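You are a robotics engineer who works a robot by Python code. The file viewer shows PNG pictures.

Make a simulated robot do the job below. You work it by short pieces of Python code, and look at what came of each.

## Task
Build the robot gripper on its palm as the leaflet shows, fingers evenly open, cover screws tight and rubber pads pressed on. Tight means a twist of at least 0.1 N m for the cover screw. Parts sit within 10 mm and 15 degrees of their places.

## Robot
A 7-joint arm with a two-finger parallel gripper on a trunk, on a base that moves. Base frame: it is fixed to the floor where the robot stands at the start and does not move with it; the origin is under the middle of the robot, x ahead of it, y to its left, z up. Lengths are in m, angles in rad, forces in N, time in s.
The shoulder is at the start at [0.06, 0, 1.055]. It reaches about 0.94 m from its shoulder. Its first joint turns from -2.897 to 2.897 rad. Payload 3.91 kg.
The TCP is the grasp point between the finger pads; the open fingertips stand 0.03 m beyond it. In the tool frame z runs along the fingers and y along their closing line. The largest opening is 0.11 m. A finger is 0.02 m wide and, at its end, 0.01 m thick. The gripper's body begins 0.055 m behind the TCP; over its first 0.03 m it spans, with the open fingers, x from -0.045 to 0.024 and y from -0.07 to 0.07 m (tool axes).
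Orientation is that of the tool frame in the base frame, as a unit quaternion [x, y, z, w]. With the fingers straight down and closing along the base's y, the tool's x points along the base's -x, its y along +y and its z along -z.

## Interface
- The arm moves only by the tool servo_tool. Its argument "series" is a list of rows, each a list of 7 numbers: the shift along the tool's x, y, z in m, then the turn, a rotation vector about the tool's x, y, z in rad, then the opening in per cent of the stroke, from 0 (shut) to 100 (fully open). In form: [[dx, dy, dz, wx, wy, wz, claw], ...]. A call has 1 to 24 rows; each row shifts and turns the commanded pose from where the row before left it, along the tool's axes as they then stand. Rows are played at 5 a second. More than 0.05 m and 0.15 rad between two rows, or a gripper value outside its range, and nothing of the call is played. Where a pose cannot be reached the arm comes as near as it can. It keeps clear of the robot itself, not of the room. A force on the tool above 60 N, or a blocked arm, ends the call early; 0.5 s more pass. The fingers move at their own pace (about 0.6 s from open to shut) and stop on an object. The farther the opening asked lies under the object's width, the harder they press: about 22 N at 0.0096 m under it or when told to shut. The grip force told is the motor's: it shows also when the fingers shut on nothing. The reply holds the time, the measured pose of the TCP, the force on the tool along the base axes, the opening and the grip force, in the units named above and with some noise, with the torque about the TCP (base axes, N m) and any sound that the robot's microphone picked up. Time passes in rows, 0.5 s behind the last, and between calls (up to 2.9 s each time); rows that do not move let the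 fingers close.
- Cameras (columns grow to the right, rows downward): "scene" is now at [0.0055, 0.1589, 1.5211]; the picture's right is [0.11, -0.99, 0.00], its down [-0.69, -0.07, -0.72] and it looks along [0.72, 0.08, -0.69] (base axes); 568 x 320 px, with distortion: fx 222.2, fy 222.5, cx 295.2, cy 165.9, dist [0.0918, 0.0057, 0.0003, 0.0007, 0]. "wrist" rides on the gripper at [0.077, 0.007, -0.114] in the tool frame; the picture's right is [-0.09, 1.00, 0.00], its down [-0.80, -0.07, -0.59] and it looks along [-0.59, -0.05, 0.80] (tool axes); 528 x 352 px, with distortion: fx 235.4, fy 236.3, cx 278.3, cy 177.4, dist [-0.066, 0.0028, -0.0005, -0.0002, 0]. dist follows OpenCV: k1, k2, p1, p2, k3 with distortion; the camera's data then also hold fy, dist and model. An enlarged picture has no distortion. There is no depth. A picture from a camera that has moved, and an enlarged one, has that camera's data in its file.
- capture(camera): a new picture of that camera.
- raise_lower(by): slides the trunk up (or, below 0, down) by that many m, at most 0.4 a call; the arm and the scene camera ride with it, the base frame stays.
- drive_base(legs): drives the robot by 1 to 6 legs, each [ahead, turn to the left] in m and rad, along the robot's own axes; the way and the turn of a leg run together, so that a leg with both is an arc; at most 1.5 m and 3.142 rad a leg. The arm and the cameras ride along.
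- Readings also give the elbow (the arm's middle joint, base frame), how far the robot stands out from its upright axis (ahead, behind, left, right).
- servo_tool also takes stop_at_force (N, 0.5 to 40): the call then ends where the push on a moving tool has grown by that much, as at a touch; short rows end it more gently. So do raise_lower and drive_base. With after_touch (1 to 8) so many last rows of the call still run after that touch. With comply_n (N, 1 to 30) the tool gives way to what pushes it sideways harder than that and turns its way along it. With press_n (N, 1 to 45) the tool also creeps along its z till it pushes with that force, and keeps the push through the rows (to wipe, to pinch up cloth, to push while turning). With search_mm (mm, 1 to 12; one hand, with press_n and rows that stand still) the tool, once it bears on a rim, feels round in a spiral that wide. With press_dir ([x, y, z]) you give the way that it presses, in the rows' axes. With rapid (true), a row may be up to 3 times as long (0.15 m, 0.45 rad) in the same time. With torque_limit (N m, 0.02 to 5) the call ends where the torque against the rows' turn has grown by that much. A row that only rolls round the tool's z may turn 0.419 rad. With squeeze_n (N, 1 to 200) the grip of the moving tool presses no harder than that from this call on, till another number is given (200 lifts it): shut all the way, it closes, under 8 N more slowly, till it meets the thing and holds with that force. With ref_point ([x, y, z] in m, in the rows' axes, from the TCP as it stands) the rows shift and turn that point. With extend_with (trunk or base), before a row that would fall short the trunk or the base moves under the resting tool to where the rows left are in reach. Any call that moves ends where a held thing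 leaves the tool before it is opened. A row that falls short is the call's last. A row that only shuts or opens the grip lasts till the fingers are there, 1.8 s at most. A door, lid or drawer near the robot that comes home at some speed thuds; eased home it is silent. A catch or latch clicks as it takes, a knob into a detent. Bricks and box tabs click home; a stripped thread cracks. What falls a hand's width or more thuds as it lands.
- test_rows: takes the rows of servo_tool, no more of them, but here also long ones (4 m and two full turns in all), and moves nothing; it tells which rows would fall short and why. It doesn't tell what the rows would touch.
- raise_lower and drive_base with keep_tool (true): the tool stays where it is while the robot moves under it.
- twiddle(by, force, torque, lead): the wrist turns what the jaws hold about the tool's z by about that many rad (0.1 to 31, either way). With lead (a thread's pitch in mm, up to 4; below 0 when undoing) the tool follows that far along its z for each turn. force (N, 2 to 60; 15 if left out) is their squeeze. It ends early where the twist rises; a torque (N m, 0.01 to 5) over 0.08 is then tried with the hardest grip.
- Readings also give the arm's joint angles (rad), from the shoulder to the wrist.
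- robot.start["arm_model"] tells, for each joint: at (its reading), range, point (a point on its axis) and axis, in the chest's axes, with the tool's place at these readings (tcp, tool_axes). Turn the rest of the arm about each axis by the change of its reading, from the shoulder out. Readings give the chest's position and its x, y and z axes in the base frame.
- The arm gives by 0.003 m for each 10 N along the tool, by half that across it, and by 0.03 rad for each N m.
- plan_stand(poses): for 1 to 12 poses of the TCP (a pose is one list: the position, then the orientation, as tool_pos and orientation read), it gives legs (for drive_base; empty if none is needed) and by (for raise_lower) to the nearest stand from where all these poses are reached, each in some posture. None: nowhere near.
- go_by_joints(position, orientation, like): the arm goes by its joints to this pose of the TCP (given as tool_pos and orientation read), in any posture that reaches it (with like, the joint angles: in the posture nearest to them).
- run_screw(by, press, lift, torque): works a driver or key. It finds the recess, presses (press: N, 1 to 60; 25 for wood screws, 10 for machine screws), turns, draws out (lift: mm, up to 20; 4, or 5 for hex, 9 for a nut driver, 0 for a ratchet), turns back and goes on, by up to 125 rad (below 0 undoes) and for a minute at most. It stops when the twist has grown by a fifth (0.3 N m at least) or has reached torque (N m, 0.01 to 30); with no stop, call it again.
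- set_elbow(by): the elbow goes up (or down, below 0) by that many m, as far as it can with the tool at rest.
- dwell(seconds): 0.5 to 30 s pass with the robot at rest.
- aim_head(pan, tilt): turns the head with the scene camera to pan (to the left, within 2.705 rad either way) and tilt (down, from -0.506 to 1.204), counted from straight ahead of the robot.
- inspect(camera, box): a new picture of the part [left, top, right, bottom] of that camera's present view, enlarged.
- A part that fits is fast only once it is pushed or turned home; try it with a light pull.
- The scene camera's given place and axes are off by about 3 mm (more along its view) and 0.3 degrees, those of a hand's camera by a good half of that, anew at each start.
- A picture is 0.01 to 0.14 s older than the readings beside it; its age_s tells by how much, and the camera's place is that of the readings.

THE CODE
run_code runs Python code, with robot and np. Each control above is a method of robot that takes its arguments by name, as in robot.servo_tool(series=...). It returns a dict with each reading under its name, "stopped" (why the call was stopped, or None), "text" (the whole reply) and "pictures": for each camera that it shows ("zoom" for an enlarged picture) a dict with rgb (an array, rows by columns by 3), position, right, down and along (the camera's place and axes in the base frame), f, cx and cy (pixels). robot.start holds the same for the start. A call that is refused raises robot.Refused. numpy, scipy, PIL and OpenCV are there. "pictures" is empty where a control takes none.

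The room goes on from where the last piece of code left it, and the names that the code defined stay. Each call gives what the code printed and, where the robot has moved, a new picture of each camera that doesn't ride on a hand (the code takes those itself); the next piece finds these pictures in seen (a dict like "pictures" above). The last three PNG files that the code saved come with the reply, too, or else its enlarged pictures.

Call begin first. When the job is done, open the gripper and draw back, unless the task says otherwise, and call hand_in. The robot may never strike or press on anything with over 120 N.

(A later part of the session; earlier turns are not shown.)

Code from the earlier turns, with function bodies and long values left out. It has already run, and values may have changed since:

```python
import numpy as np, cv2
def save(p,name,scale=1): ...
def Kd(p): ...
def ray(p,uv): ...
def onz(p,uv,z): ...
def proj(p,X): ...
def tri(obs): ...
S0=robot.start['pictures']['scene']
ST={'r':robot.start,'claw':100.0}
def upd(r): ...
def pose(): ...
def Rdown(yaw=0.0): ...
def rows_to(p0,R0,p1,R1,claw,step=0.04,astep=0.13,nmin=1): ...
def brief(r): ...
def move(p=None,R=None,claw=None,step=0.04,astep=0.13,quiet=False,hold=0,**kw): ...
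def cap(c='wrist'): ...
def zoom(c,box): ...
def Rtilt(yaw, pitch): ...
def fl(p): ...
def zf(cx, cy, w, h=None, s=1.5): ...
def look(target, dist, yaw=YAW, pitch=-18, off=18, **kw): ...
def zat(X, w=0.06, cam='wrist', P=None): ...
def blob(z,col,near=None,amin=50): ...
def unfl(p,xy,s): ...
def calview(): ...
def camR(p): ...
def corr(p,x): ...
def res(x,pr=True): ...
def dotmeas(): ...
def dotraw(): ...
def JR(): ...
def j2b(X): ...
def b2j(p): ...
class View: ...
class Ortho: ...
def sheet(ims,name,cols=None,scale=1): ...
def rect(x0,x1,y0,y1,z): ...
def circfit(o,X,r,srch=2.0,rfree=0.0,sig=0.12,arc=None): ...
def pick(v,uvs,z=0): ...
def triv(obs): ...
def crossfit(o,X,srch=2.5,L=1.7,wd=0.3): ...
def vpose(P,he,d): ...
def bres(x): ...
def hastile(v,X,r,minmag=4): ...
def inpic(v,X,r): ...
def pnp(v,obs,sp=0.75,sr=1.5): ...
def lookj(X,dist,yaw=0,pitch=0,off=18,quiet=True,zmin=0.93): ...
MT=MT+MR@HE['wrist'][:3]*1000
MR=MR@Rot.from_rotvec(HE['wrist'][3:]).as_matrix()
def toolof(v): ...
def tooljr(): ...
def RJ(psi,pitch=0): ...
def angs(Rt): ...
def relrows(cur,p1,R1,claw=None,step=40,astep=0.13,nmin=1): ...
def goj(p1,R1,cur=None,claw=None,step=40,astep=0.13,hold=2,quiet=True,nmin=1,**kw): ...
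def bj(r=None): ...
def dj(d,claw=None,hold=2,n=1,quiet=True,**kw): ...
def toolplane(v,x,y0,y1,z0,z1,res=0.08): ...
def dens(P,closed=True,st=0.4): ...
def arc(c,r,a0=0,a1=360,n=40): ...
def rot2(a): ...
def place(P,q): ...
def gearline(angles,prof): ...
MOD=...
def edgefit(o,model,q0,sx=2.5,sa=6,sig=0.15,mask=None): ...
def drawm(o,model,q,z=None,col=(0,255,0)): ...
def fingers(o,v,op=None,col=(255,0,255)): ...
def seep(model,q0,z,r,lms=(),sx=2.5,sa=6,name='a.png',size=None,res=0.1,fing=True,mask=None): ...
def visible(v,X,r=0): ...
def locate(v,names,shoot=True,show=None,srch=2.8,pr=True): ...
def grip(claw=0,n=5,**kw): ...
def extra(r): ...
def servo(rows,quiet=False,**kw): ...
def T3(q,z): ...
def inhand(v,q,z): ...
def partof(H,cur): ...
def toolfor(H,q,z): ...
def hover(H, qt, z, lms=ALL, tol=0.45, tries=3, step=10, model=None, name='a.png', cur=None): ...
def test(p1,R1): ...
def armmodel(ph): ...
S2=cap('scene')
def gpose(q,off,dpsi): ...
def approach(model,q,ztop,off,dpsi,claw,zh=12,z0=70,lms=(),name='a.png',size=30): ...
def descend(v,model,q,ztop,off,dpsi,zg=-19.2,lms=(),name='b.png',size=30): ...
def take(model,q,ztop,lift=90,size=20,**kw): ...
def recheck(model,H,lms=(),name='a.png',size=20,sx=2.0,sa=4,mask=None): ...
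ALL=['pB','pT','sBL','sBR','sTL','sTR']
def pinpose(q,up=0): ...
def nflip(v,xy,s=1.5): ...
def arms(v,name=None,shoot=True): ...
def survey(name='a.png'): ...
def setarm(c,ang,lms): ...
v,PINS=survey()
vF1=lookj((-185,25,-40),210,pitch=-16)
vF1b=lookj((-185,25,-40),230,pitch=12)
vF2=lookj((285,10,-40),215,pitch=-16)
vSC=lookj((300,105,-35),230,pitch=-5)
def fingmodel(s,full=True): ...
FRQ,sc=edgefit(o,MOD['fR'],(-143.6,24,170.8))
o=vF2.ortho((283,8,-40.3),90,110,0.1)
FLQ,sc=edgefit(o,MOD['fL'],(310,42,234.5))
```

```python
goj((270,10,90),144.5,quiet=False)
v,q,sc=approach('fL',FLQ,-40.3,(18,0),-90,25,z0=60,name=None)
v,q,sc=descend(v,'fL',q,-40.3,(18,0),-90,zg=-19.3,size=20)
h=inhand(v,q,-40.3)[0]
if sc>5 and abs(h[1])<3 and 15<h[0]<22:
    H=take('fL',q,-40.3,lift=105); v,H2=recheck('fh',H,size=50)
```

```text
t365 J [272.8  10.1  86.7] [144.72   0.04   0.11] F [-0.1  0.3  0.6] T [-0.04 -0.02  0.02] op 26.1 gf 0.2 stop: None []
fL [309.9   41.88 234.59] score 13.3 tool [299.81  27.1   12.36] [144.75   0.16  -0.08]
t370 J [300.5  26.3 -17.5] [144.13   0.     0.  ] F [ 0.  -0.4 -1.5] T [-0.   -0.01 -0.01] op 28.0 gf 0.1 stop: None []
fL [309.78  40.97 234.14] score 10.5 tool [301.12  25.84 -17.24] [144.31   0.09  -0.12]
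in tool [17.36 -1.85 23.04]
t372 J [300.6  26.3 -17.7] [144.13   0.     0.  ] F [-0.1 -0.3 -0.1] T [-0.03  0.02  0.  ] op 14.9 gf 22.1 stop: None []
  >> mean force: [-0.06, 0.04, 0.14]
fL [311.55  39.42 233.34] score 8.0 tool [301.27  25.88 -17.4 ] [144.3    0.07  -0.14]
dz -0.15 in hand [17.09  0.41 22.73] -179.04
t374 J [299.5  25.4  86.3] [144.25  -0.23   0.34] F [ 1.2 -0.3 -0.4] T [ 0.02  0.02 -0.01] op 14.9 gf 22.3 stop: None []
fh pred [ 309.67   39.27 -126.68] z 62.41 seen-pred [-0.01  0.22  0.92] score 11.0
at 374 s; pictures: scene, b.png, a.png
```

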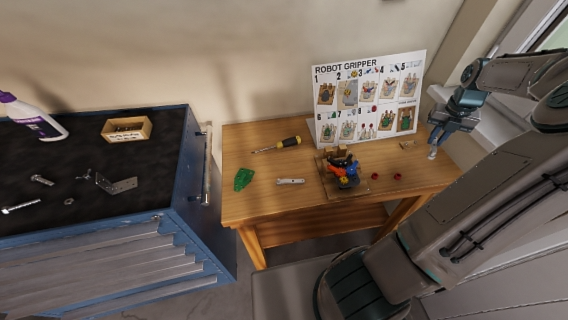

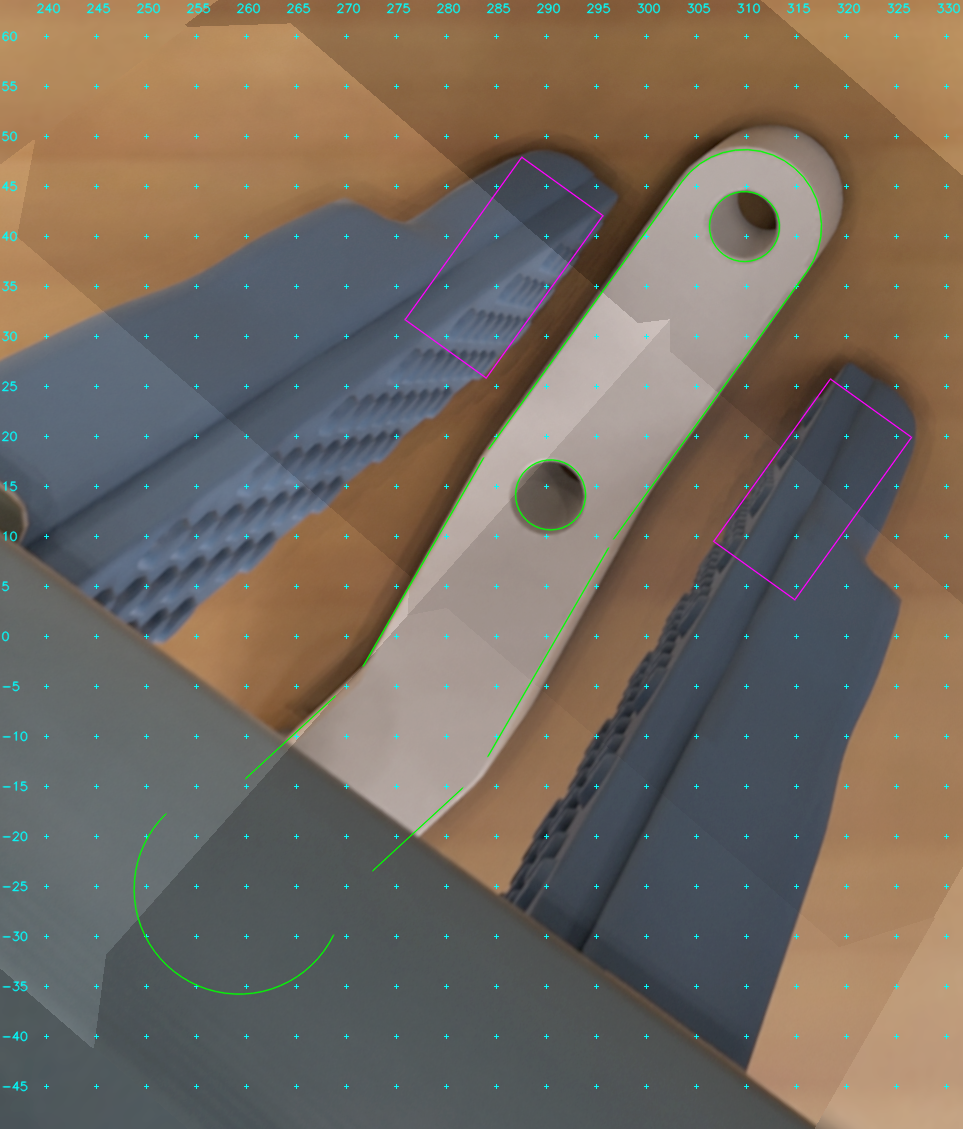

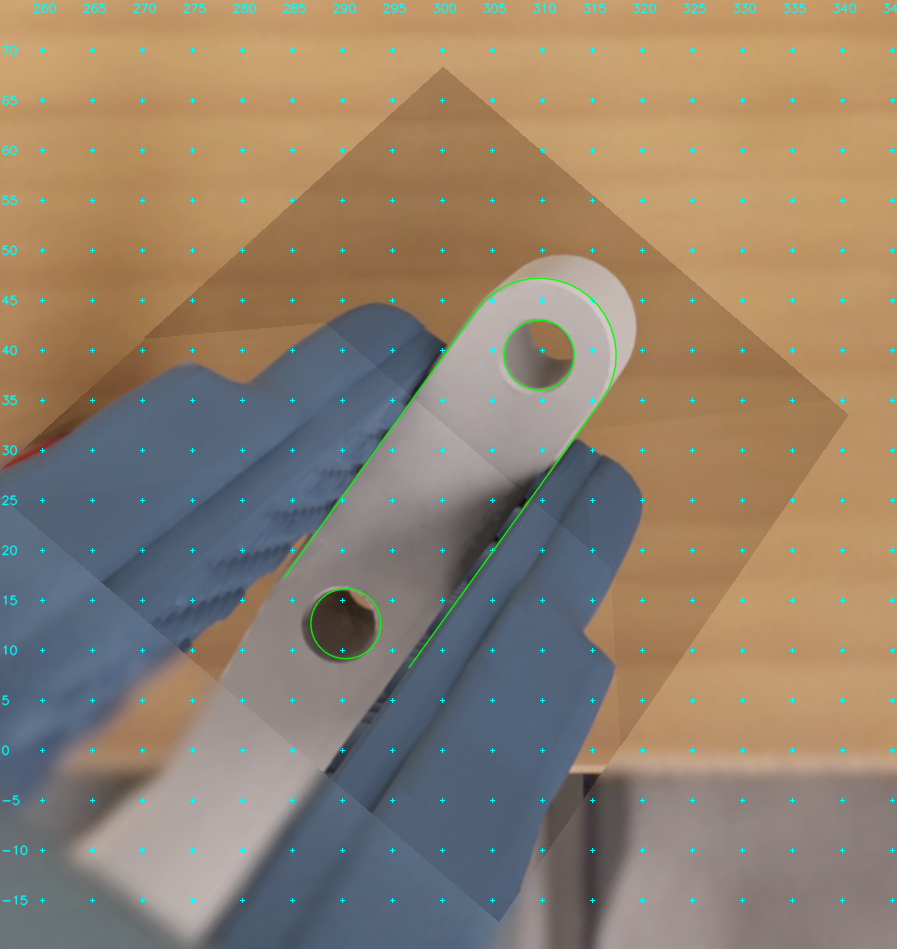

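```python
print('elbow J',b2j(ST['r']['elbow']).round(),ST['r']['joint angles'],ST['r']['stands out'])
for vv,qq in ((vF1,FRQ),(vF2,FLQ)):
    o=vv.ortho(np.r_[place((16,0),qq),-40.3],55,55,0.06); a=circfit(o,np.r_[qq[:2],-40.3],3.5,0.8,0.2); b=circfit(o,np.r_[place((33.1,0),qq),-40.3],3.5,0.8,0.2); print(np.linalg.norm(a[0]-b[0]),a[1],b[1])
def twoholes(v,H,span=33.1,name='a.png'):
    cur=toolof(v); p,Rt=cur; X=[p+Rt@(H[0]+H[1]@[x,0,0]) for x in (0,span)]
    o=v.ortho((X[0]+X[1])/2,55,55,0.06); F=[circfit(o,x,3.55,1.2,0.15) for x in X]
    o.gain()
    for f in F: o.circ(f[0],f[1])
    if name: save(o.im,name)
    N=[MR@v.dirto(f[0]) for f in F]; nz=H[1][:,2]
    U=[n/(n@-nz) for n in N]; k=span/np.linalg.norm(U[0]-U[1]); A,B=[MT+k*u for u in U]
    ex=(B-A)/span; print('holes in tool',A.round(2),B.round(2),'r',F[0][1],F[1][1],'ang',np.degrees(np.arctan2(ex[1],ex[0])).round(2))
    return A,np.stack([ex,np.cross(nz,ex),nz],1)
H3=twoholes(v,H2)
```

```text
elbow J [ 143. -264.  420.] [1.335, 0.726, 0.759, 1.534, -0.532, 1.098, -2.969] [0.519, 0.258, 0.258, 0.496]
33.43926143032069 3.58 3.28
33.08839616301278 3.32 3.3
holes in tool [18.5   0.37 19.97] [-14.6    0.05  20.01] r 3.46 3.64 ang -179.46
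at 374 s; pictures: a.png
```

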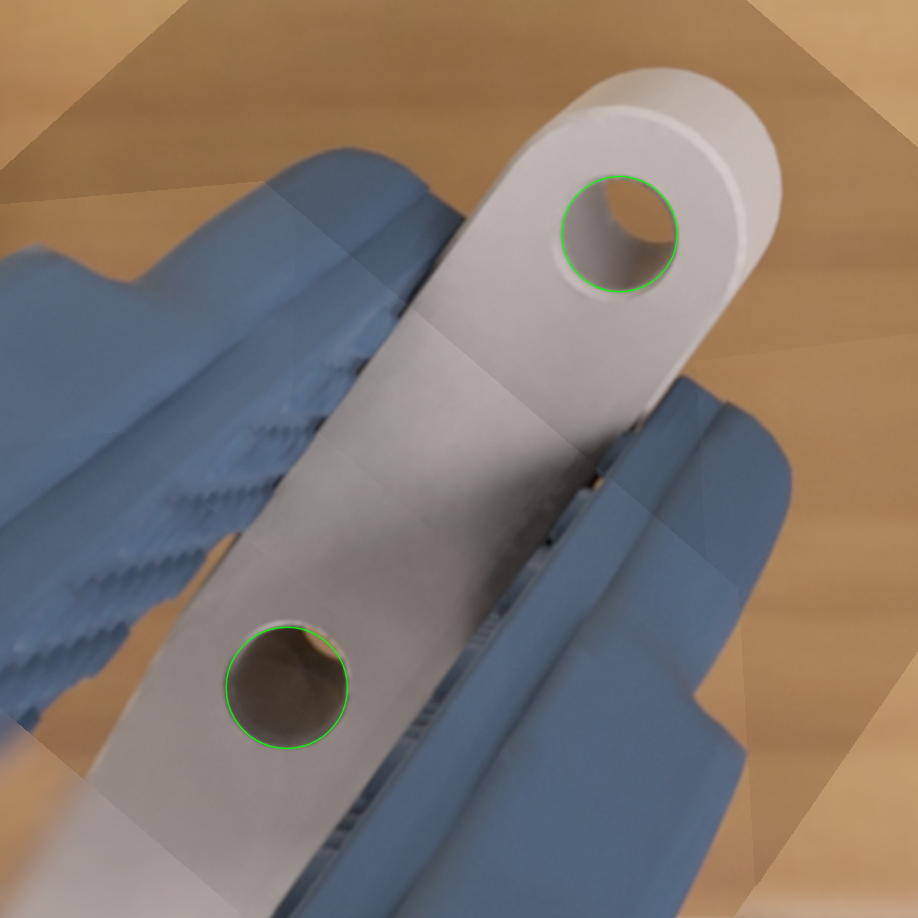

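```python
def mkH(x,y,z,ang,H):
    nz=H[1][:,2]; ex=np.array([np.cos(np.radians(ang)),np.sin(np.radians(ang)),0]); ex=ex-nz*(ex@nz); ex/=np.linalg.norm(ex)
    return np.array([x,y,z]),np.stack([ex,np.cross(nz,ex),nz],1)
H=mkH(17.45,0.25,21.9,-179.7,H2)
goj((250,10,95),144.5); goj((250,10,95),20,quiet=False); print(b2j(ST['r']['elbow']).round())
def fingertarget(A,B):
    d=B-A; th=np.degrees(np.arctan2(d[1],d[0])); return np.r_[(A+B)/2-16.55*d/np.linalg.norm(d),th]
QT=fingertarget(PINS[0],PINS[1]); print(QT)
tp,tR=toolfor(H,QT,72); goj(tp,tR,quiet=False); print(b2j(ST['r']['elbow']).round(),ST['r']['joint angles'])
L2=ALL+['gL','gR']
v,e=hover(H,QT,48,L2,tries=1)
v,e=hover(H,QT,36,L2,tries=4,step=4)
v,H2=recheck('fh',H,L2,size=60,sa=0); save(fl(v.P),'b.png',1.5)
```

```text
t379 J [249.6   8.6  98. ] [20.39 -0.22 -0.14] F [ 0.1  0.4 -0.9] T [ 0.01 -0.02  0.02] op 14.9 gf 22.1 stop: None []
[  58. -232.  474.]
[-48.9587  32.5006  75.3286]
t381 J [-42.9  48.5  93.2] [-14.39   0.04   0.22] F [-0.6  0.2 -0.7] T [-0.01  0.03  0.  ] op 14.9 gf 22.0 stop: None []
[ -66. -232.  514.] [0.496, 0.26, 0.347, 2.093, -0.126, 0.803, 0.187]
pose corr [-0.3 -0.1 -0.7 -2.1 -1.9 -0.3] res pB 0.07 pT 0.07 sBR 0.12 sTR 0.05 gL 0.15 gR 0.08
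 err [ 1.6  -0.41 22.68 -0.16] tilt [-0.37  0.02]
pose corr [ 0.   0.   0.4 -1.7 -1.7 -0.9] res pB 0.12 pT 0.04 sBR 0.11 sTR 0.00 gL 0.11 gR 0.01
 err [-1.37  0.23 -0.24 -0.18] tilt [ 0.17 -0.03]
pose corr [ 0.  -0.   0.4 -1.7 -1.7 -0.9] res pB 0.10 pT 0.03 sBR 0.10 sTR 0.00 gL 0.13 gR 0.03
 err [-1.37  0.22 11.77 -0.17] tilt [ 0.18 -0.03]
pose corr [-0.8  1.2 -0.1 -2.2 -1.3 -0.9] res pB 0.19 pT 0.06 sBR 0.16 gL 0.12 gR 0.04
 err [-1.35 -0.12  0.12  0.38] tilt [0.22 0.  ]
pose corr [-1.2  1.7 -0.7 -2.2 -1.1 -0.5] res pB 0.20 pT 0.08 sBR 0.17 gL 0.16 gR 0.02
 err [-0.37  0.86  0.14 -0.11] tilt [-0.25  0.15]
pose corr [-0.1  0.4 -0.2 -1.6 -1.4 -1.8] res pB 0.18 pT 0.06 sBR 0.12 gL 0.13 gR 0.02
 err [-0.1   0.55 -0.59 -0.07] tilt [-0.04 -0.08]
pose corr [-0.4  1.5 -0.  -1.6 -1.  -1. ] res pB 0.15 pT 0.05 sBR 0.12 gL 0.14 gR 0.03
 err [ 0.05  0.23  0.47 -0.09] tilt [-0.05 -0.12]
pose corr [-0.4  1.4 -0.  -1.6 -1.  -1. ] res pB 0.15 pT 0.05 sBR 0.12 gL 0.12 gR 0.03
fh pred [-48.92  32.73  75.24] z 36.47 seen-pred [ 0.4 -0.1  0. ] score 10.8
at 385 s; pictures: scene, a.png, b.png
```

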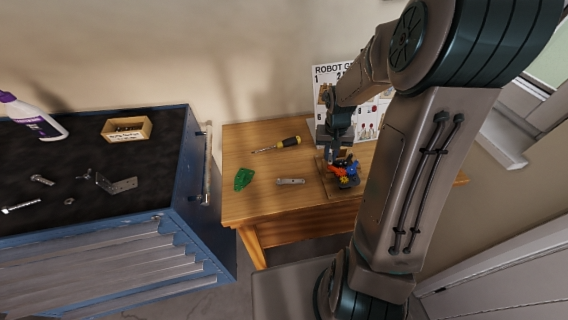

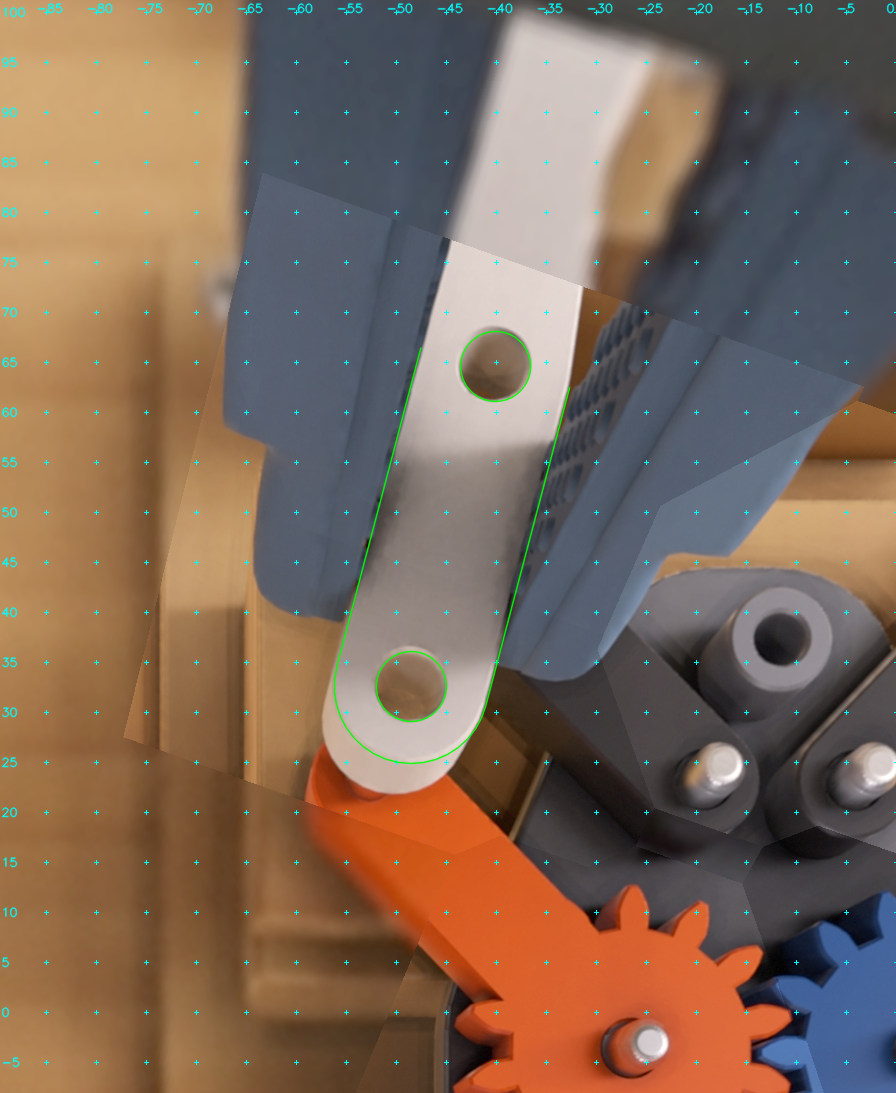

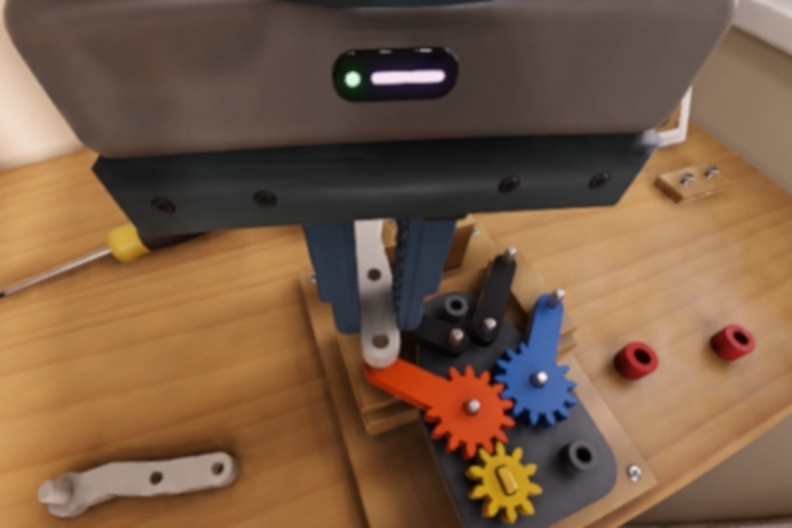

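```python
r=dj((-0.25,-0.2,-9),n=9,hold=0,stop_at_force=4,quiet=False)
v,e=hover(H,QT,19.6,L2,tries=0)
if not r['stopped']:
    r=dj((-e[0]*0.5,-e[1]*0.5,-e[2]-4),n=12,hold=0,stop_at_force=5,quiet=False)
v,H2=recheck('fh',H,L2,size=50,sa=0)
```

```text
t388 J [-42.9  49.9  49.5] [-14.39  -0.16   0.38] F [0.3 0.4 0.9] T [-0.01  0.04  0.01] op 14.9 gf 21.6 stop: None []
pose corr [-0.6  1.   0.8 -1.3 -1.8 -1.9] res pB 0.21 pT 0.05 sBR 0.16 gL 0.14 gR 0.04
 err [ 0.92  0.79  8.71 -0.08] tilt [ 0.02 -0.08]
t390 J [-44.3  48.5  42.8] [-14.39  -0.16   0.38] F [0.1 0.8 1.4] T [-0.01  0.01 -0.02] op 14.9 gf 21.9 stop: stopped in row 9: the force on the tool changed by as much as was asked; the commanded pose now lies on the row's line, as far along as the tool got []
pose corr [ 0.3  1.  -0.3 -2.5 -1.7 -0.8] res pB 0.19 pT 0.07 sBR 0.14 gL 0.06 gR 0.03
fh pred [-48.95  32.95  75.17] z 19.99 seen-pred [ 0.3 -0.2  0. ] score 10.5
at 390 s; pictures: scene, a.png
```

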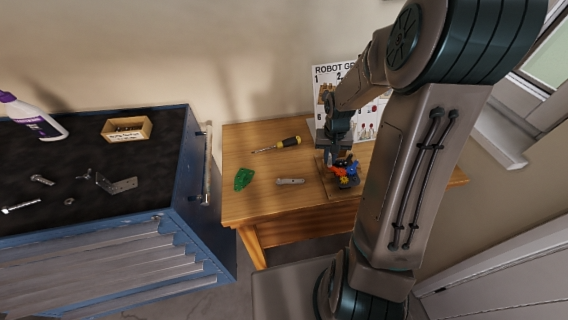

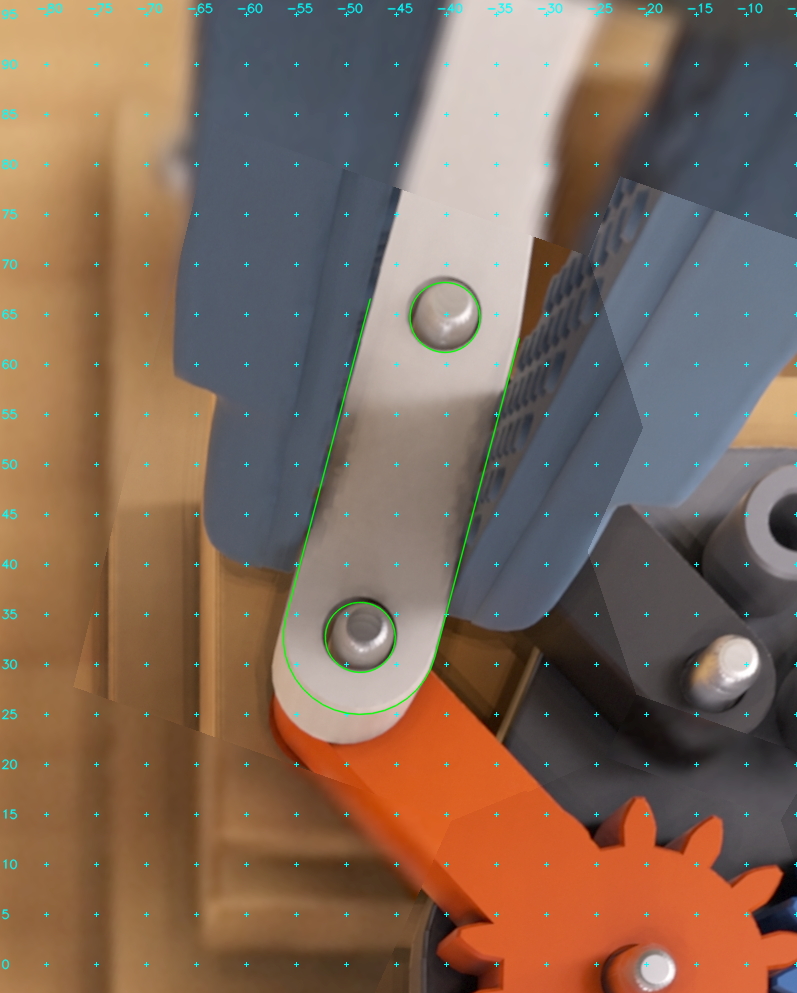

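```python
r=dj((0,0,-3),n=3,hold=0,stop_at_force=8,quiet=False)
grip(20,4); dj((0,0,28),n=6,quiet=False); dj((0,0,35),n=2)
v=View(); locate(v,L2); save(fl(v.P),'c.png',1.5)
goj((-160,27,100),80,claw=25)
v,q,sc=approach('fR',FRQ,-39.9,(18,0),-90,25,z0=60,name=None)
v,q,sc=descend(v,'fR',q,-39.9,(18,0),-90,zg=-19.0,size=20,name=None)
h=inhand(v,q,-39.9)[0]
if sc>5 and abs(h[1])<3 and 15<h[0]<22:
    H=take('fh',q,-39.9,lift=110); v,H2=recheck('fh',H,size=50,name='b.png'); H3=twoholes(v,H2)
```

```text
t391 J [-43.4  48.8  42.6] [-14.39  -0.16   0.38] F [0.1 0.4 5.4] T [-0.12 -0.    0.03] op 14.9 gf 22.1 stop: None []
t392 J [-43.5  48.8  42.6] [-14.39  -0.16   0.38] F [ 0.1 -0.  -0.1] T [-0.01 -0.01 -0.02] op 21.4 gf 0.1 stop: None []
  >> mean force: [0.03, 0.08, 0.19]
t394 J [-44.2  47.9  67.4] [-14.39  -0.16   0.38] F [0.7 0.2 0.2] T [-0.03 -0.02  0.02] op 21.4 gf 0.1 stop: None []
pose corr [-0.8  0.6  0.7 -1.5 -1.7  0. ] res pB 0.09 pT 0.04 sBR 0.15 gL 0.21 gR 0.10
fR [-143.03   22.88  170.53] score 12.9 tool [-160.39   26.41   11.78] [80.5   0.06 -0.21]
t404 J [-161.3   28.4  -18.4] [80.53 -0.25 -0.04] F [-0.1 -0.9  0.4] T [0.01 0.01 0.02] op 27.4 gf 0.2 stop: None []
fR [-143.44   23.18  170.44] score 11.0 tool [-162.49   27.92  -19.96] [80.54 -0.3   0.07]
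in tool [19.68  1.55 19.83]
t405 J [-161.3   28.4  -18.5] [80.53 -0.25 -0.04] F [-0.4  0.1  0.2] T [-0.01  0.06  0.01] op 14.8 gf 22.0 stop: None []
  >> mean force: [0.16, -0.05, 0.02]
fh [-143.66   24.96  169.89] score 9.8 tool [-162.55   28.    -19.92] [80.55 -0.33  0.07]
dz 0.71 in hand [18.94 -0.15 20.58] -179.34
t408 J [-163.9   26.9   91.5] [80.53 -0.25 -0.04] F [-0.  -0.3 -0.1] T [-0.02 -0.05 -0.01] op 14.8 gf 21.9 stop: None []
fh pred [-145.91   22.17  169.91] z 70.17 seen-pred [0.1 0.  0. ] score 8.5
holes in tool [19.08 -0.14 20.54] [-14.02   0.15  20.73] r 3.46 3.36 ang 179.5
at 408 s; pictures: scene, c.png, b.png, a.png
```

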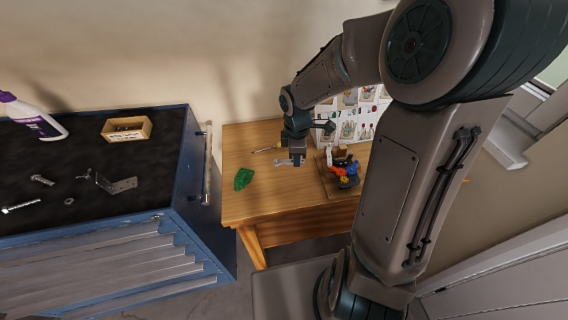

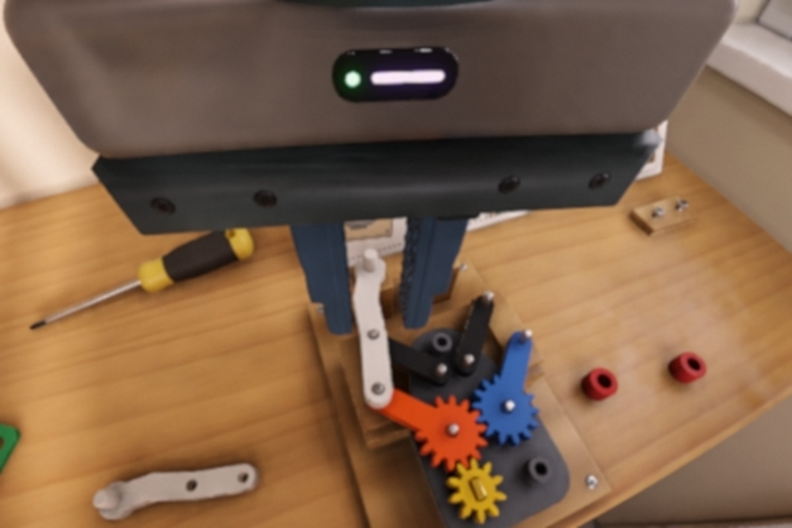

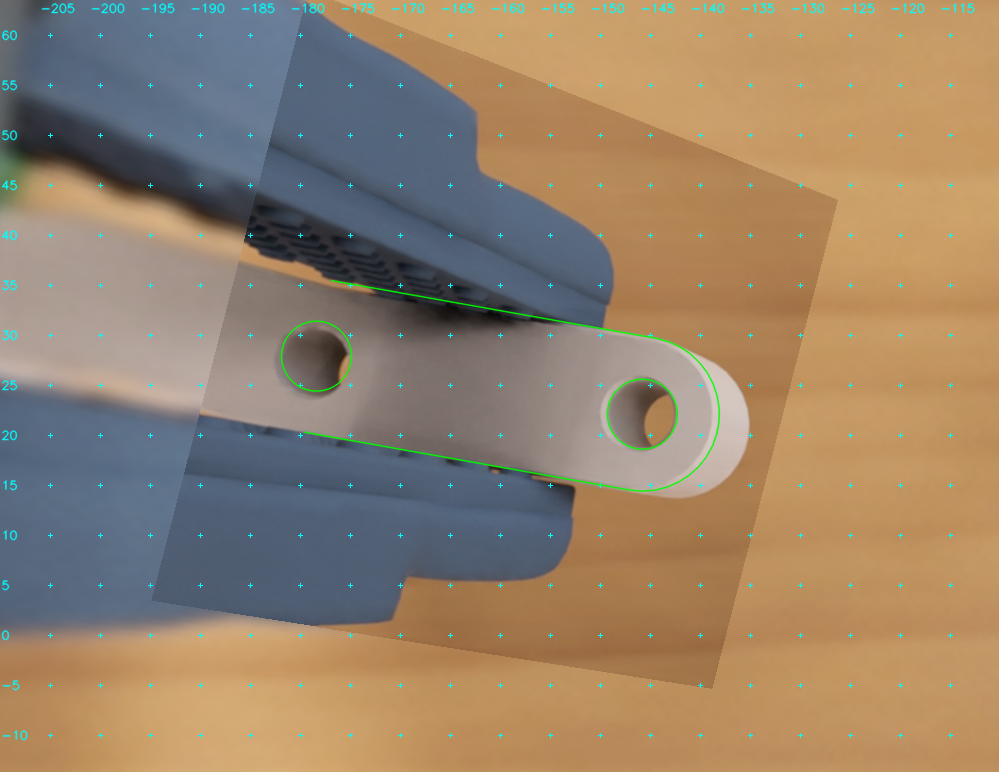

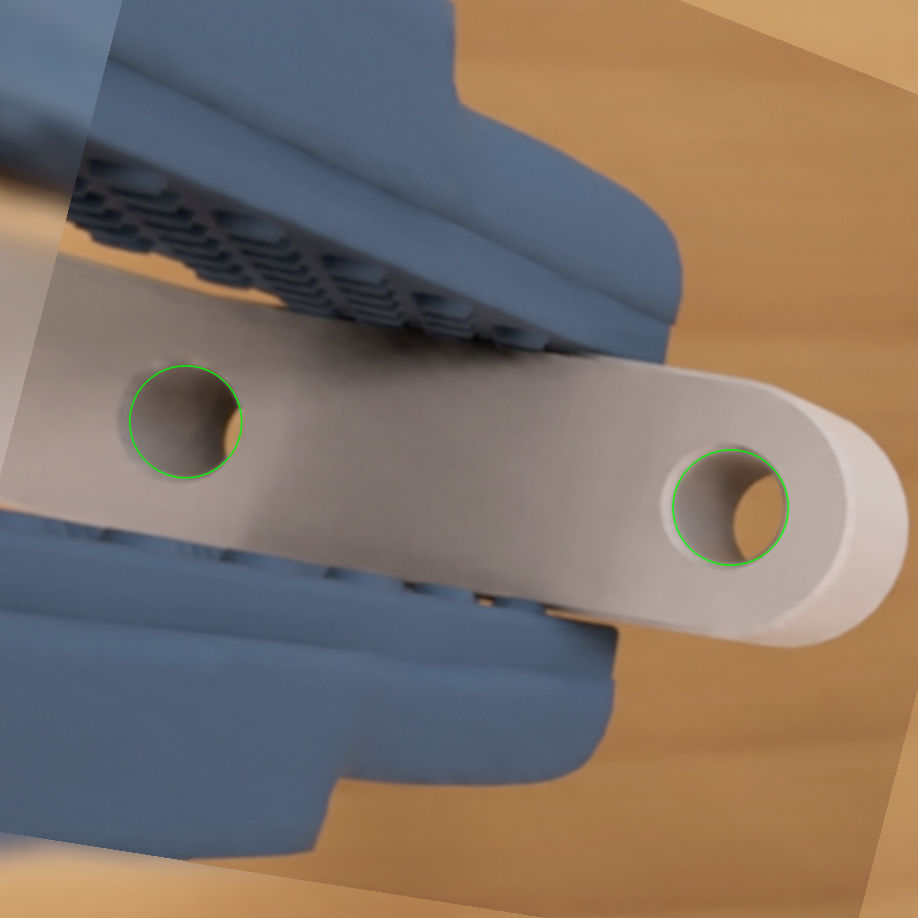

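```python
H=mkH(18.8,0.0,20.6,180,H2)
QT=fingertarget(PINS[2],PINS[3]); tp,tR=toolfor(H,QT,85); goj(tp+[0,22,0],tR,quiet=False)
v=View(); locate(v,L2); v.cover(rect(0,58,-20,72,10),5); qO,qB=arms(v,shoot=False)
o=v.ortho((25,35,10),80,90,0.1); qR,s2=edgefit(o,MOD['link'],(9,32,46),0.6,4); print(qR,s2)
PA,PB=place((45,0),qB),place((45,0),qR); print(PA,PB,np.linalg.norm(PA-PB))
o.gain(); drawm(o,MOD['arm'],qB); drawm(o,MOD['link'],qR); o.circ(np.r_[PA,23.3],1.8,(255,0,255)); o.circ(np.r_[PB,23.3],1.8,(255,0,255)); save(o.im,'a.png')
```

```text
t410 J [ 43.9  73.4 104. ] [14.63 -0.03  0.57] F [0.2 0.2 0. ] T [ 0.02 -0.02  0.01] op 14.8 gf 21.9 stop: None []
pose corr [ 0.3 -0.4  0.4 -0.2 -0.3 -0.4] res pT 0.09 gL 0.23 gR 0.42
orange [-17.34  -0.36 133.63] 10.3 blue [17.32 -0.11 45.98] 11.0
[ 8.7 32.2 46. ] 6.276085493425565
[48.5945 32.2462] [39.9596 64.5703] 33.4575241536847
at 410 s; pictures: scene, a.png
```

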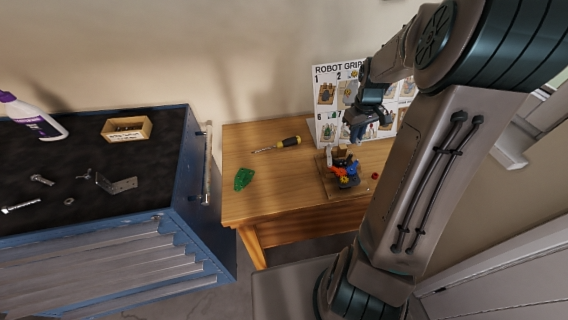

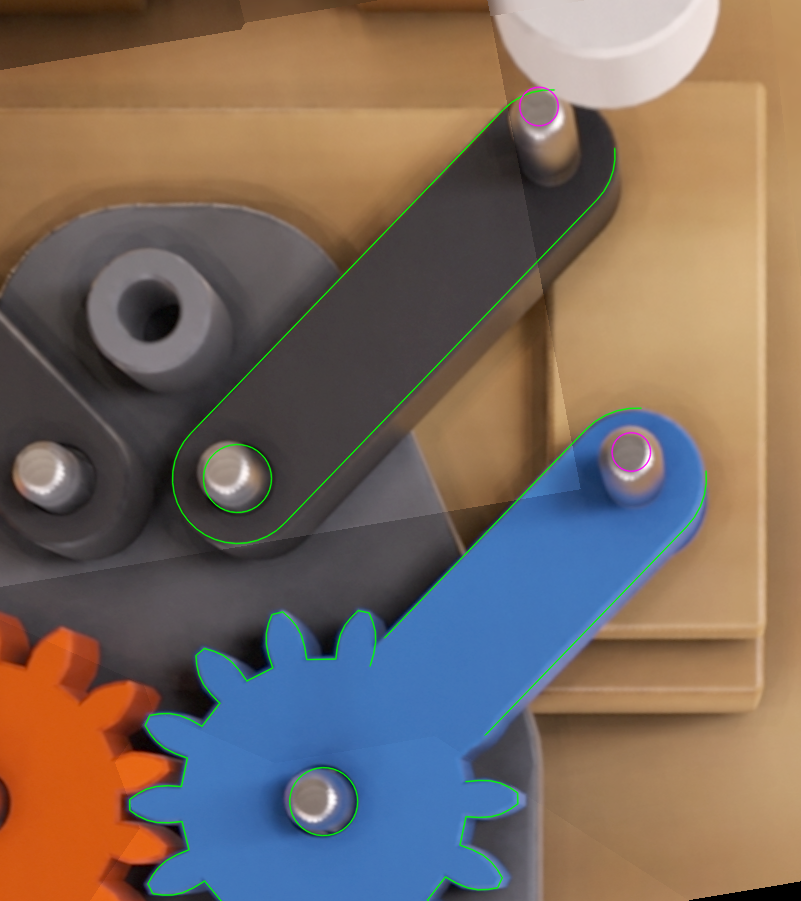

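```python
QT=fingertarget((PA+PINS[2])/2,(PB+PINS[3])/2); print(QT)
tp,tR=toolfor(H,QT,62); goj(tp,tR)
v,e=hover(H,QT,46,L2,tries=1)
v,e=hover(H,QT,36,L2,tries=5,step=4)
if np.linalg.norm(e[:2])<0.9:
    r=dj((-e[0]*0.7,-e[1]*0.7,-9-e[2]),n=9,hold=0,stop_at_force=4,quiet=False)
    v,e=hover(H,QT,20,L2,tries=0)
    if not r['stopped']:
        r=dj((-e[0]*0.5,-e[1]*0.5,-e[2]-4),n=12,hold=0,stop_at_force=5,quiet=False)
v,H2=recheck('fh',H,L2,size=50,sa=0)
```

```text
[ 48.5195  32.3525 104.754 ]
pose corr [ 0.8  0.1  0.4  0.3 -0.4 -0.2] res pT 0.04 gL 0.07 gR 0.07
 err [ 0.66 -1.71 15.81 -0.05] tilt [0.01 0.12]
pose corr [-0.1  0.1  0.8  0.3  0.2 -0.4] res pT 0.05 gL 0.07 gR 0.11
 err [-0.11 -0.79  0.48 -0.  ] tilt [0.11 0.12]
pose corr [-0.1  0.1  0.8  0.3  0.2 -0.4] res pT 0.05 gL 0.07 gR 0.11
 err [-0.12 -0.78 10.47 -0.  ] tilt [0.11 0.12]
pose corr [ 1.4 -1.   0.9 -0.3 -0.6 -1. ] res pT 0.14 gL 0.23 gR 0.26
 err [ 1.48  1.05  1.81 -0.04] tilt [-0.01 -0.28]
pose corr [ 0.5  1.   0.5  0.5 -0.3 -1.3] res pT 0.11 gL 0.12 gR 0.27
 err [-0.15  0.34  0.76 -0.04] tilt [0.06 0.24]
t416 J [42.8 52.1 47.2] [14.75 -0.24  0.1 ] F [-0.9 -0.6 -0.4] T [-0.02 -0.03  0.03] op 14.8 gf 22.0 stop: None []
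pose corr [ 0.2 -0.5  0.9 -0.2 -0.  -1.1] res pT 0.13 gL 0.18 gR 0.34
 err [0.14 0.97 6.8  0.04] tilt [0.  0.2]
t418 J [43.  51.8 40.2] [14.77 -0.14  0.45] F [-1.4  0.4  1.1] T [-0.02  0.03 -0.02] op 14.8 gf 22.0 stop: stopped in row 10: the force on the tool changed by as much as was asked; the commanded pose now lies on the row's line, as far along as the tool got []
pose corr [ 1.2 -0.1  0.4 -0.  -0.6 -0.9] res pT 0.10 gL 0.14 gR 0.22
fh pred [ 47.86  33.56 104.65] z 20.53 seen-pred [ 0.2 -0.2  0. ] score 9.8
at 418 s; pictures: scene, a.png
```

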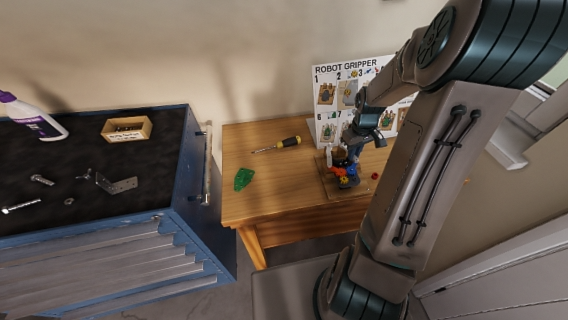

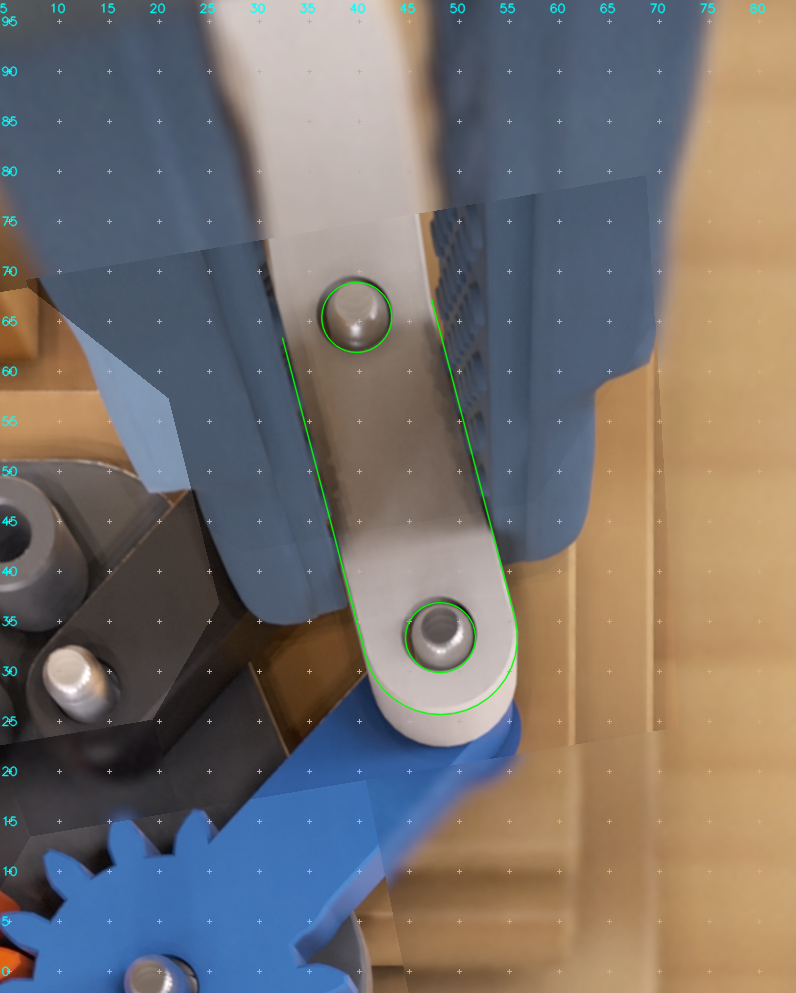

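```python
r=dj((0.8,-0.8,-3),n=4,hold=0,stop_at_force=8,quiet=False)
grip(20,4); dj((0,0,28),n=6,quiet=False); dj((0,0,40),n=2)
goj((0,50,115),0,claw=100)
def survey2(name='a.png',zf=20):
    v=lookj((0,55,15),215,pitch=-14); locate(v,ALL); v.cover(rect(-60,60,-45,125,15),4)
    o=v.ortho((0,42,zf),130,180,0.15)
    qL,s1=edgefit(o,MOD['fL'],(-48.9,32.5,75.2),2,3); qR,s2=edgefit(o,MOD['fR'],(48.7,32.5,104.8),2,3); print('fingers',qL.round(2),qR.round(2),s1,s2,'pegs',place((83.3,-2.15),qL).round(2),place((83.3,2.15),qR).round(2))
    save(drawm(drawm(o.gain(0.8).grid(10),MOD['fL'],qL),MOD['fR'],qR).im,name); return v,qL,qR
v,qL,qR=survey2()
goj((-200,60,130),0)
vC=lookj((-345,72,-45),215,pitch=-16); vC.cover(rect(-385,-300,15,128,-45)); save(vC.ortho((-343,72,-45),100,120,0.12).gain().grid(5).im,'b.png')
vC2=lookj((-345,72,-45),230,pitch=14); vC2.cover(rect(-385,-300,15,135,-45)); save(vC2.ortho((-343,72,-45),100,120,0.12).gain().grid(5).im,'c.png'); print(vC.c,vC2.c)
```

```text
t419 J [43.9 52.7 40.2] [14.77 -0.26  0.56] F [-3.   0.4  7.3] T [-0.02  0.05 -0.02] op 14.8 gf 21.8 stop: None []
t421 J [44.1 53.2 40.2] [14.77 -0.14  0.45] F [-0.1  0.9  0.1] T [-0.02 -0.01 -0.04] op 21.4 gf 0.1 stop: None []
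  >> mean force: [0.03, 0.07, 0.21]
t422 J [43.2 51.1 65.9] [14.77 -0.14  0.45] F [-1.   0.  -0.4] T [-0.01 -0.01  0.  ] op 21.4 gf 0.0 stop: None []
pose corr [-0.1 -0.6  0.1 -0.9 -2.   0.9] res pT 0.09 sTL 0.12 sTR 0.10
fingers [-48.53  32.24  75.56] [ 48.43  33.36 104.53] 12.932783130341736 13.413991264557245 pegs [-25.67 112.37] [ 25.45 113.45]
[-352.3722   64.2264  170.8132] [-351.8991  -49.4914  149.3178]
at 431 s; pictures: scene, a.png, b.png, c.png
```

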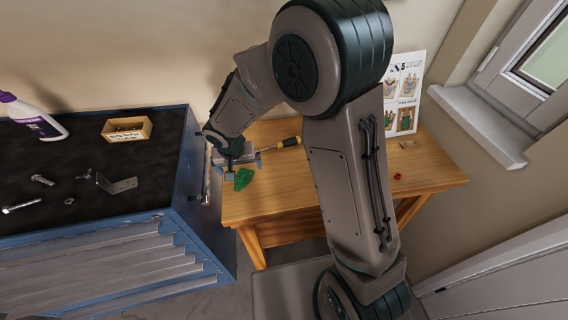

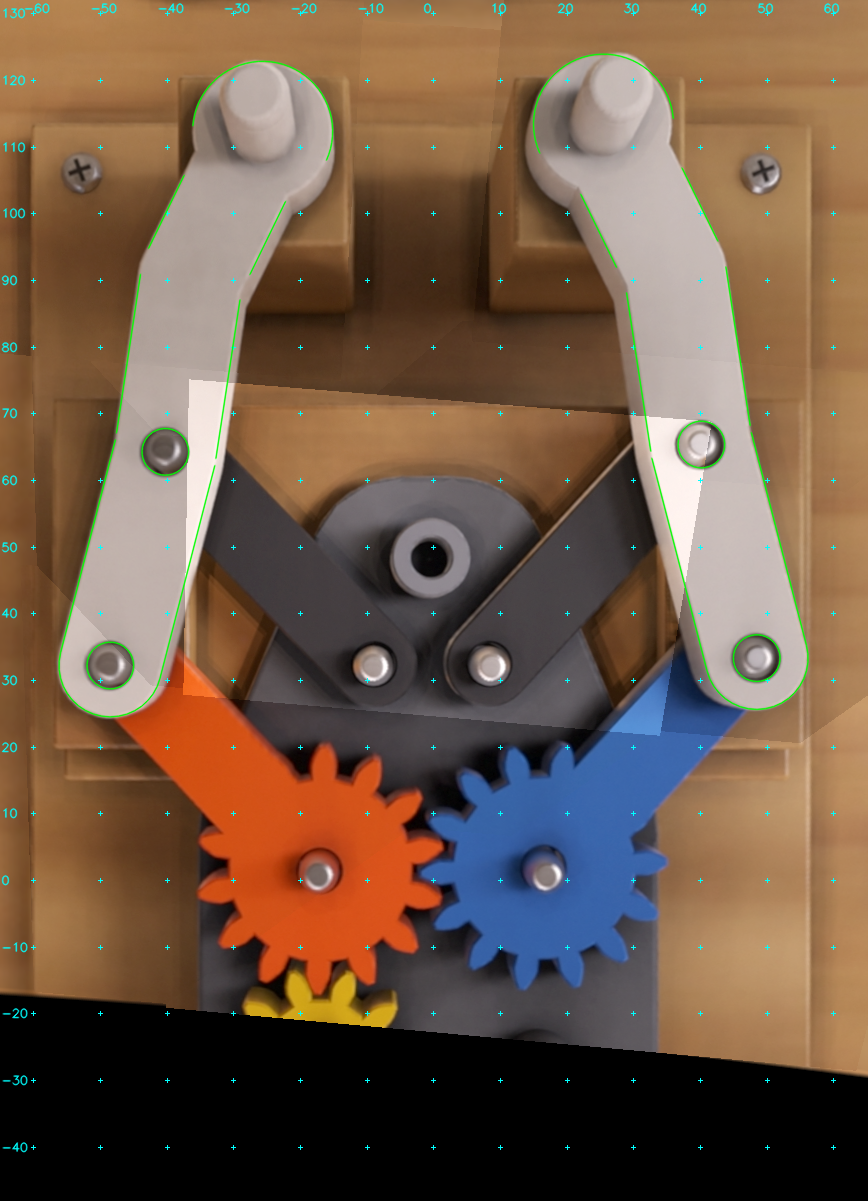

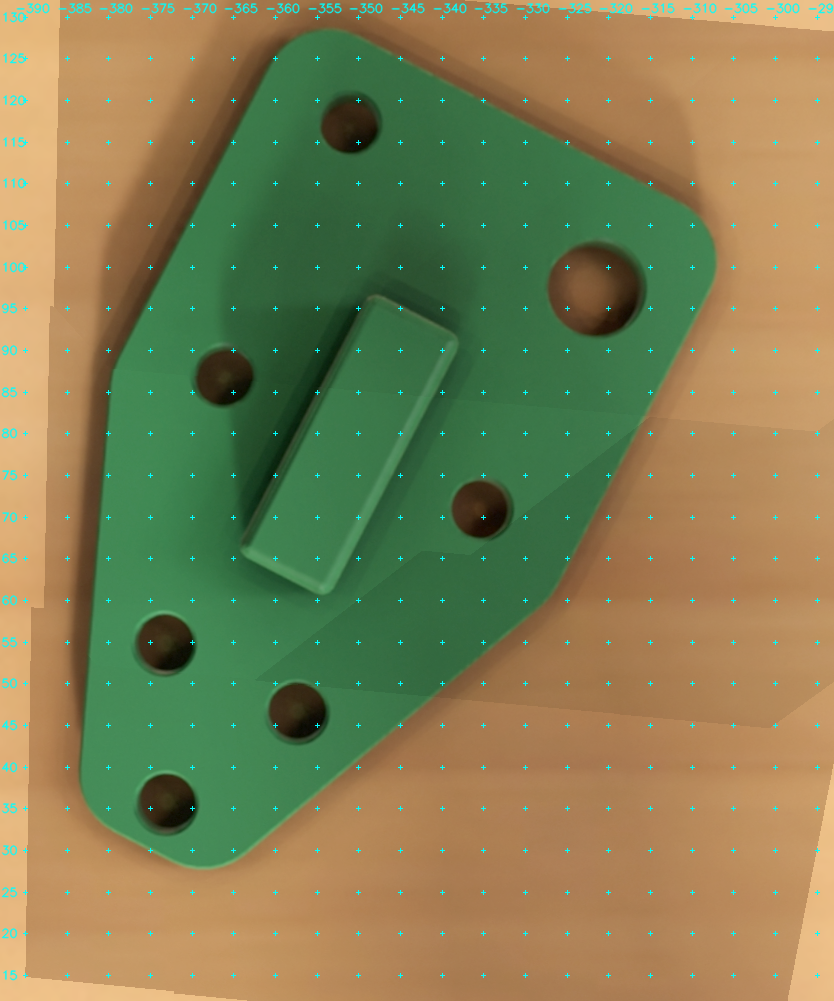

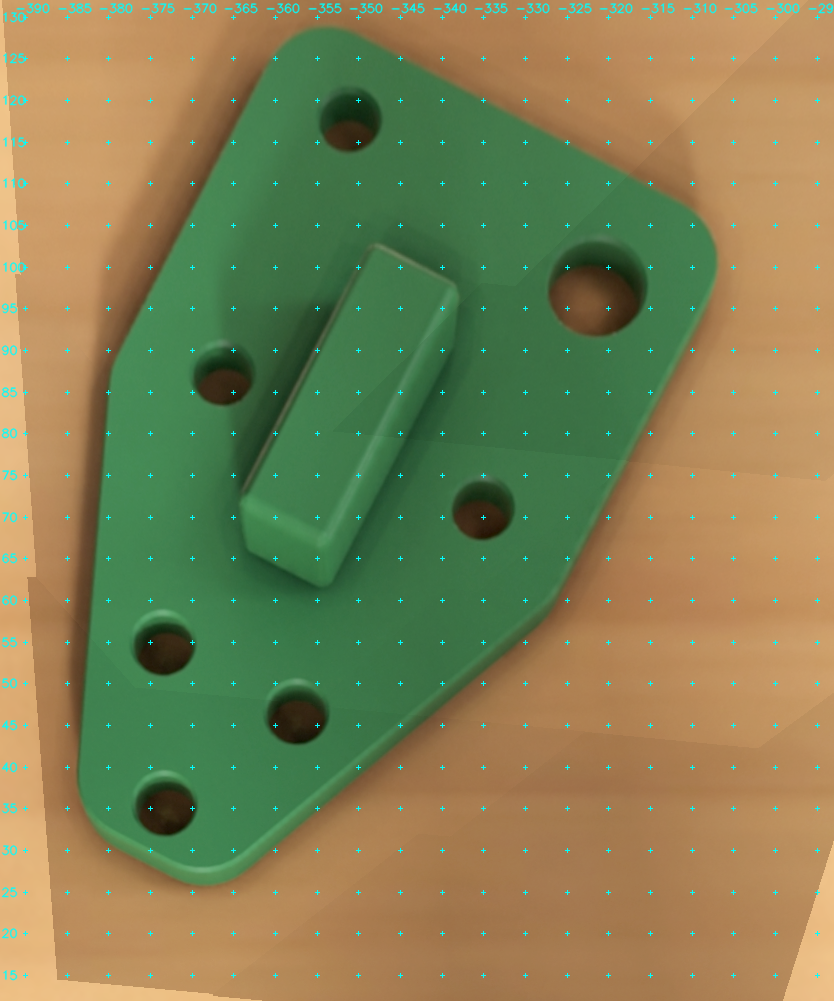

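```python
HOLES=[(-17.5,0,3.7),(17.5,0,3.7),(-9,32,3.7),(9,32,3.7),(0,49,3.7),(18,-34,3.7),(-17.5,-30,5.9)]
MOD['cover']=[arc(h[:2],h[2]) for h in HOLES]
o=vC.ortho((-343,75,-45.3),100,120,0.1); CQ,sc=edgefit(o,MOD['cover'],(-350.6,79,152.8)); print(CQ,sc)
for h in HOLES:
    f=circfit(o,np.r_[place(h[:2],CQ),-45.3],h[2],0.8,0.3); print(h,(rot2(-CQ[2])@(f[0][:2]-CQ[:2])).round(2),round(f[1],2))
for p_ in [(-361.5,125),(-370.5,107),(-379.5,87.5),(-383.5,40),(-365,28.5),(-345,44.8),(-326.8,60.3),(-308,97),(-330,117.5)]: print((rot2(-CQ[2])@(np.array(p_)-CQ[:2])).round(1),end=' ')
goj((-320,80,90),0,claw=22); goj((-320,80,90),152.8,quiet=False); print(b2j(ST['r']['elbow']).round(),ST['r']['joint angles'])
v,q,sc=approach('cover',CQ,-45.3,(0,0),0,22,zh=20,z0=60,name='a.png')
```

```text
[-350.5875   78.848   152.63  ] 9.917578659632698
(-17.5, 0, 3.7) [-17.04   0.08] 3.4
(17.5, 0, 3.7) [17.6   0.03] 3.5
(-9, 32, 3.7) [-8.72 31.63] 3.4
(9, 32, 3.7) [ 9.02 32.05] 3.72
(0, 49, 3.7) [-0.03 48.92] 3.72
(18, -34, 3.7) [ 17.94 -34.05] 3.7
(-17.5, -30, 5.9) [-17.48 -29.9 ] 5.86
[ 30.9 -36. ] [ 30.6 -15.8] [29.7  5.6] [11.4 49.6] [-10.3  51.3] [-20.6  27.7] [-29.7   5.5] [-29.5 -35.7] [ -0.5 -43.8] t437 J [-316.7   79.5   89.1] [152.7   -0.4   -0.11] F [-0.8 -0.5  0.6] T [-0.04 -0.04 -0.01] op 24.5 gf 0.0 stop: None []
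[ -67. -111.  451.] [0.356, 0.641, 1.058, 1.866, -0.644, 1.028, -1.686]
cover [-349.71   77.9   152.89] score 9.4 tool [-350.81   79.8    21.17] [152.75  -0.05  -0.28]
at 440 s; pictures: scene, a.png
```

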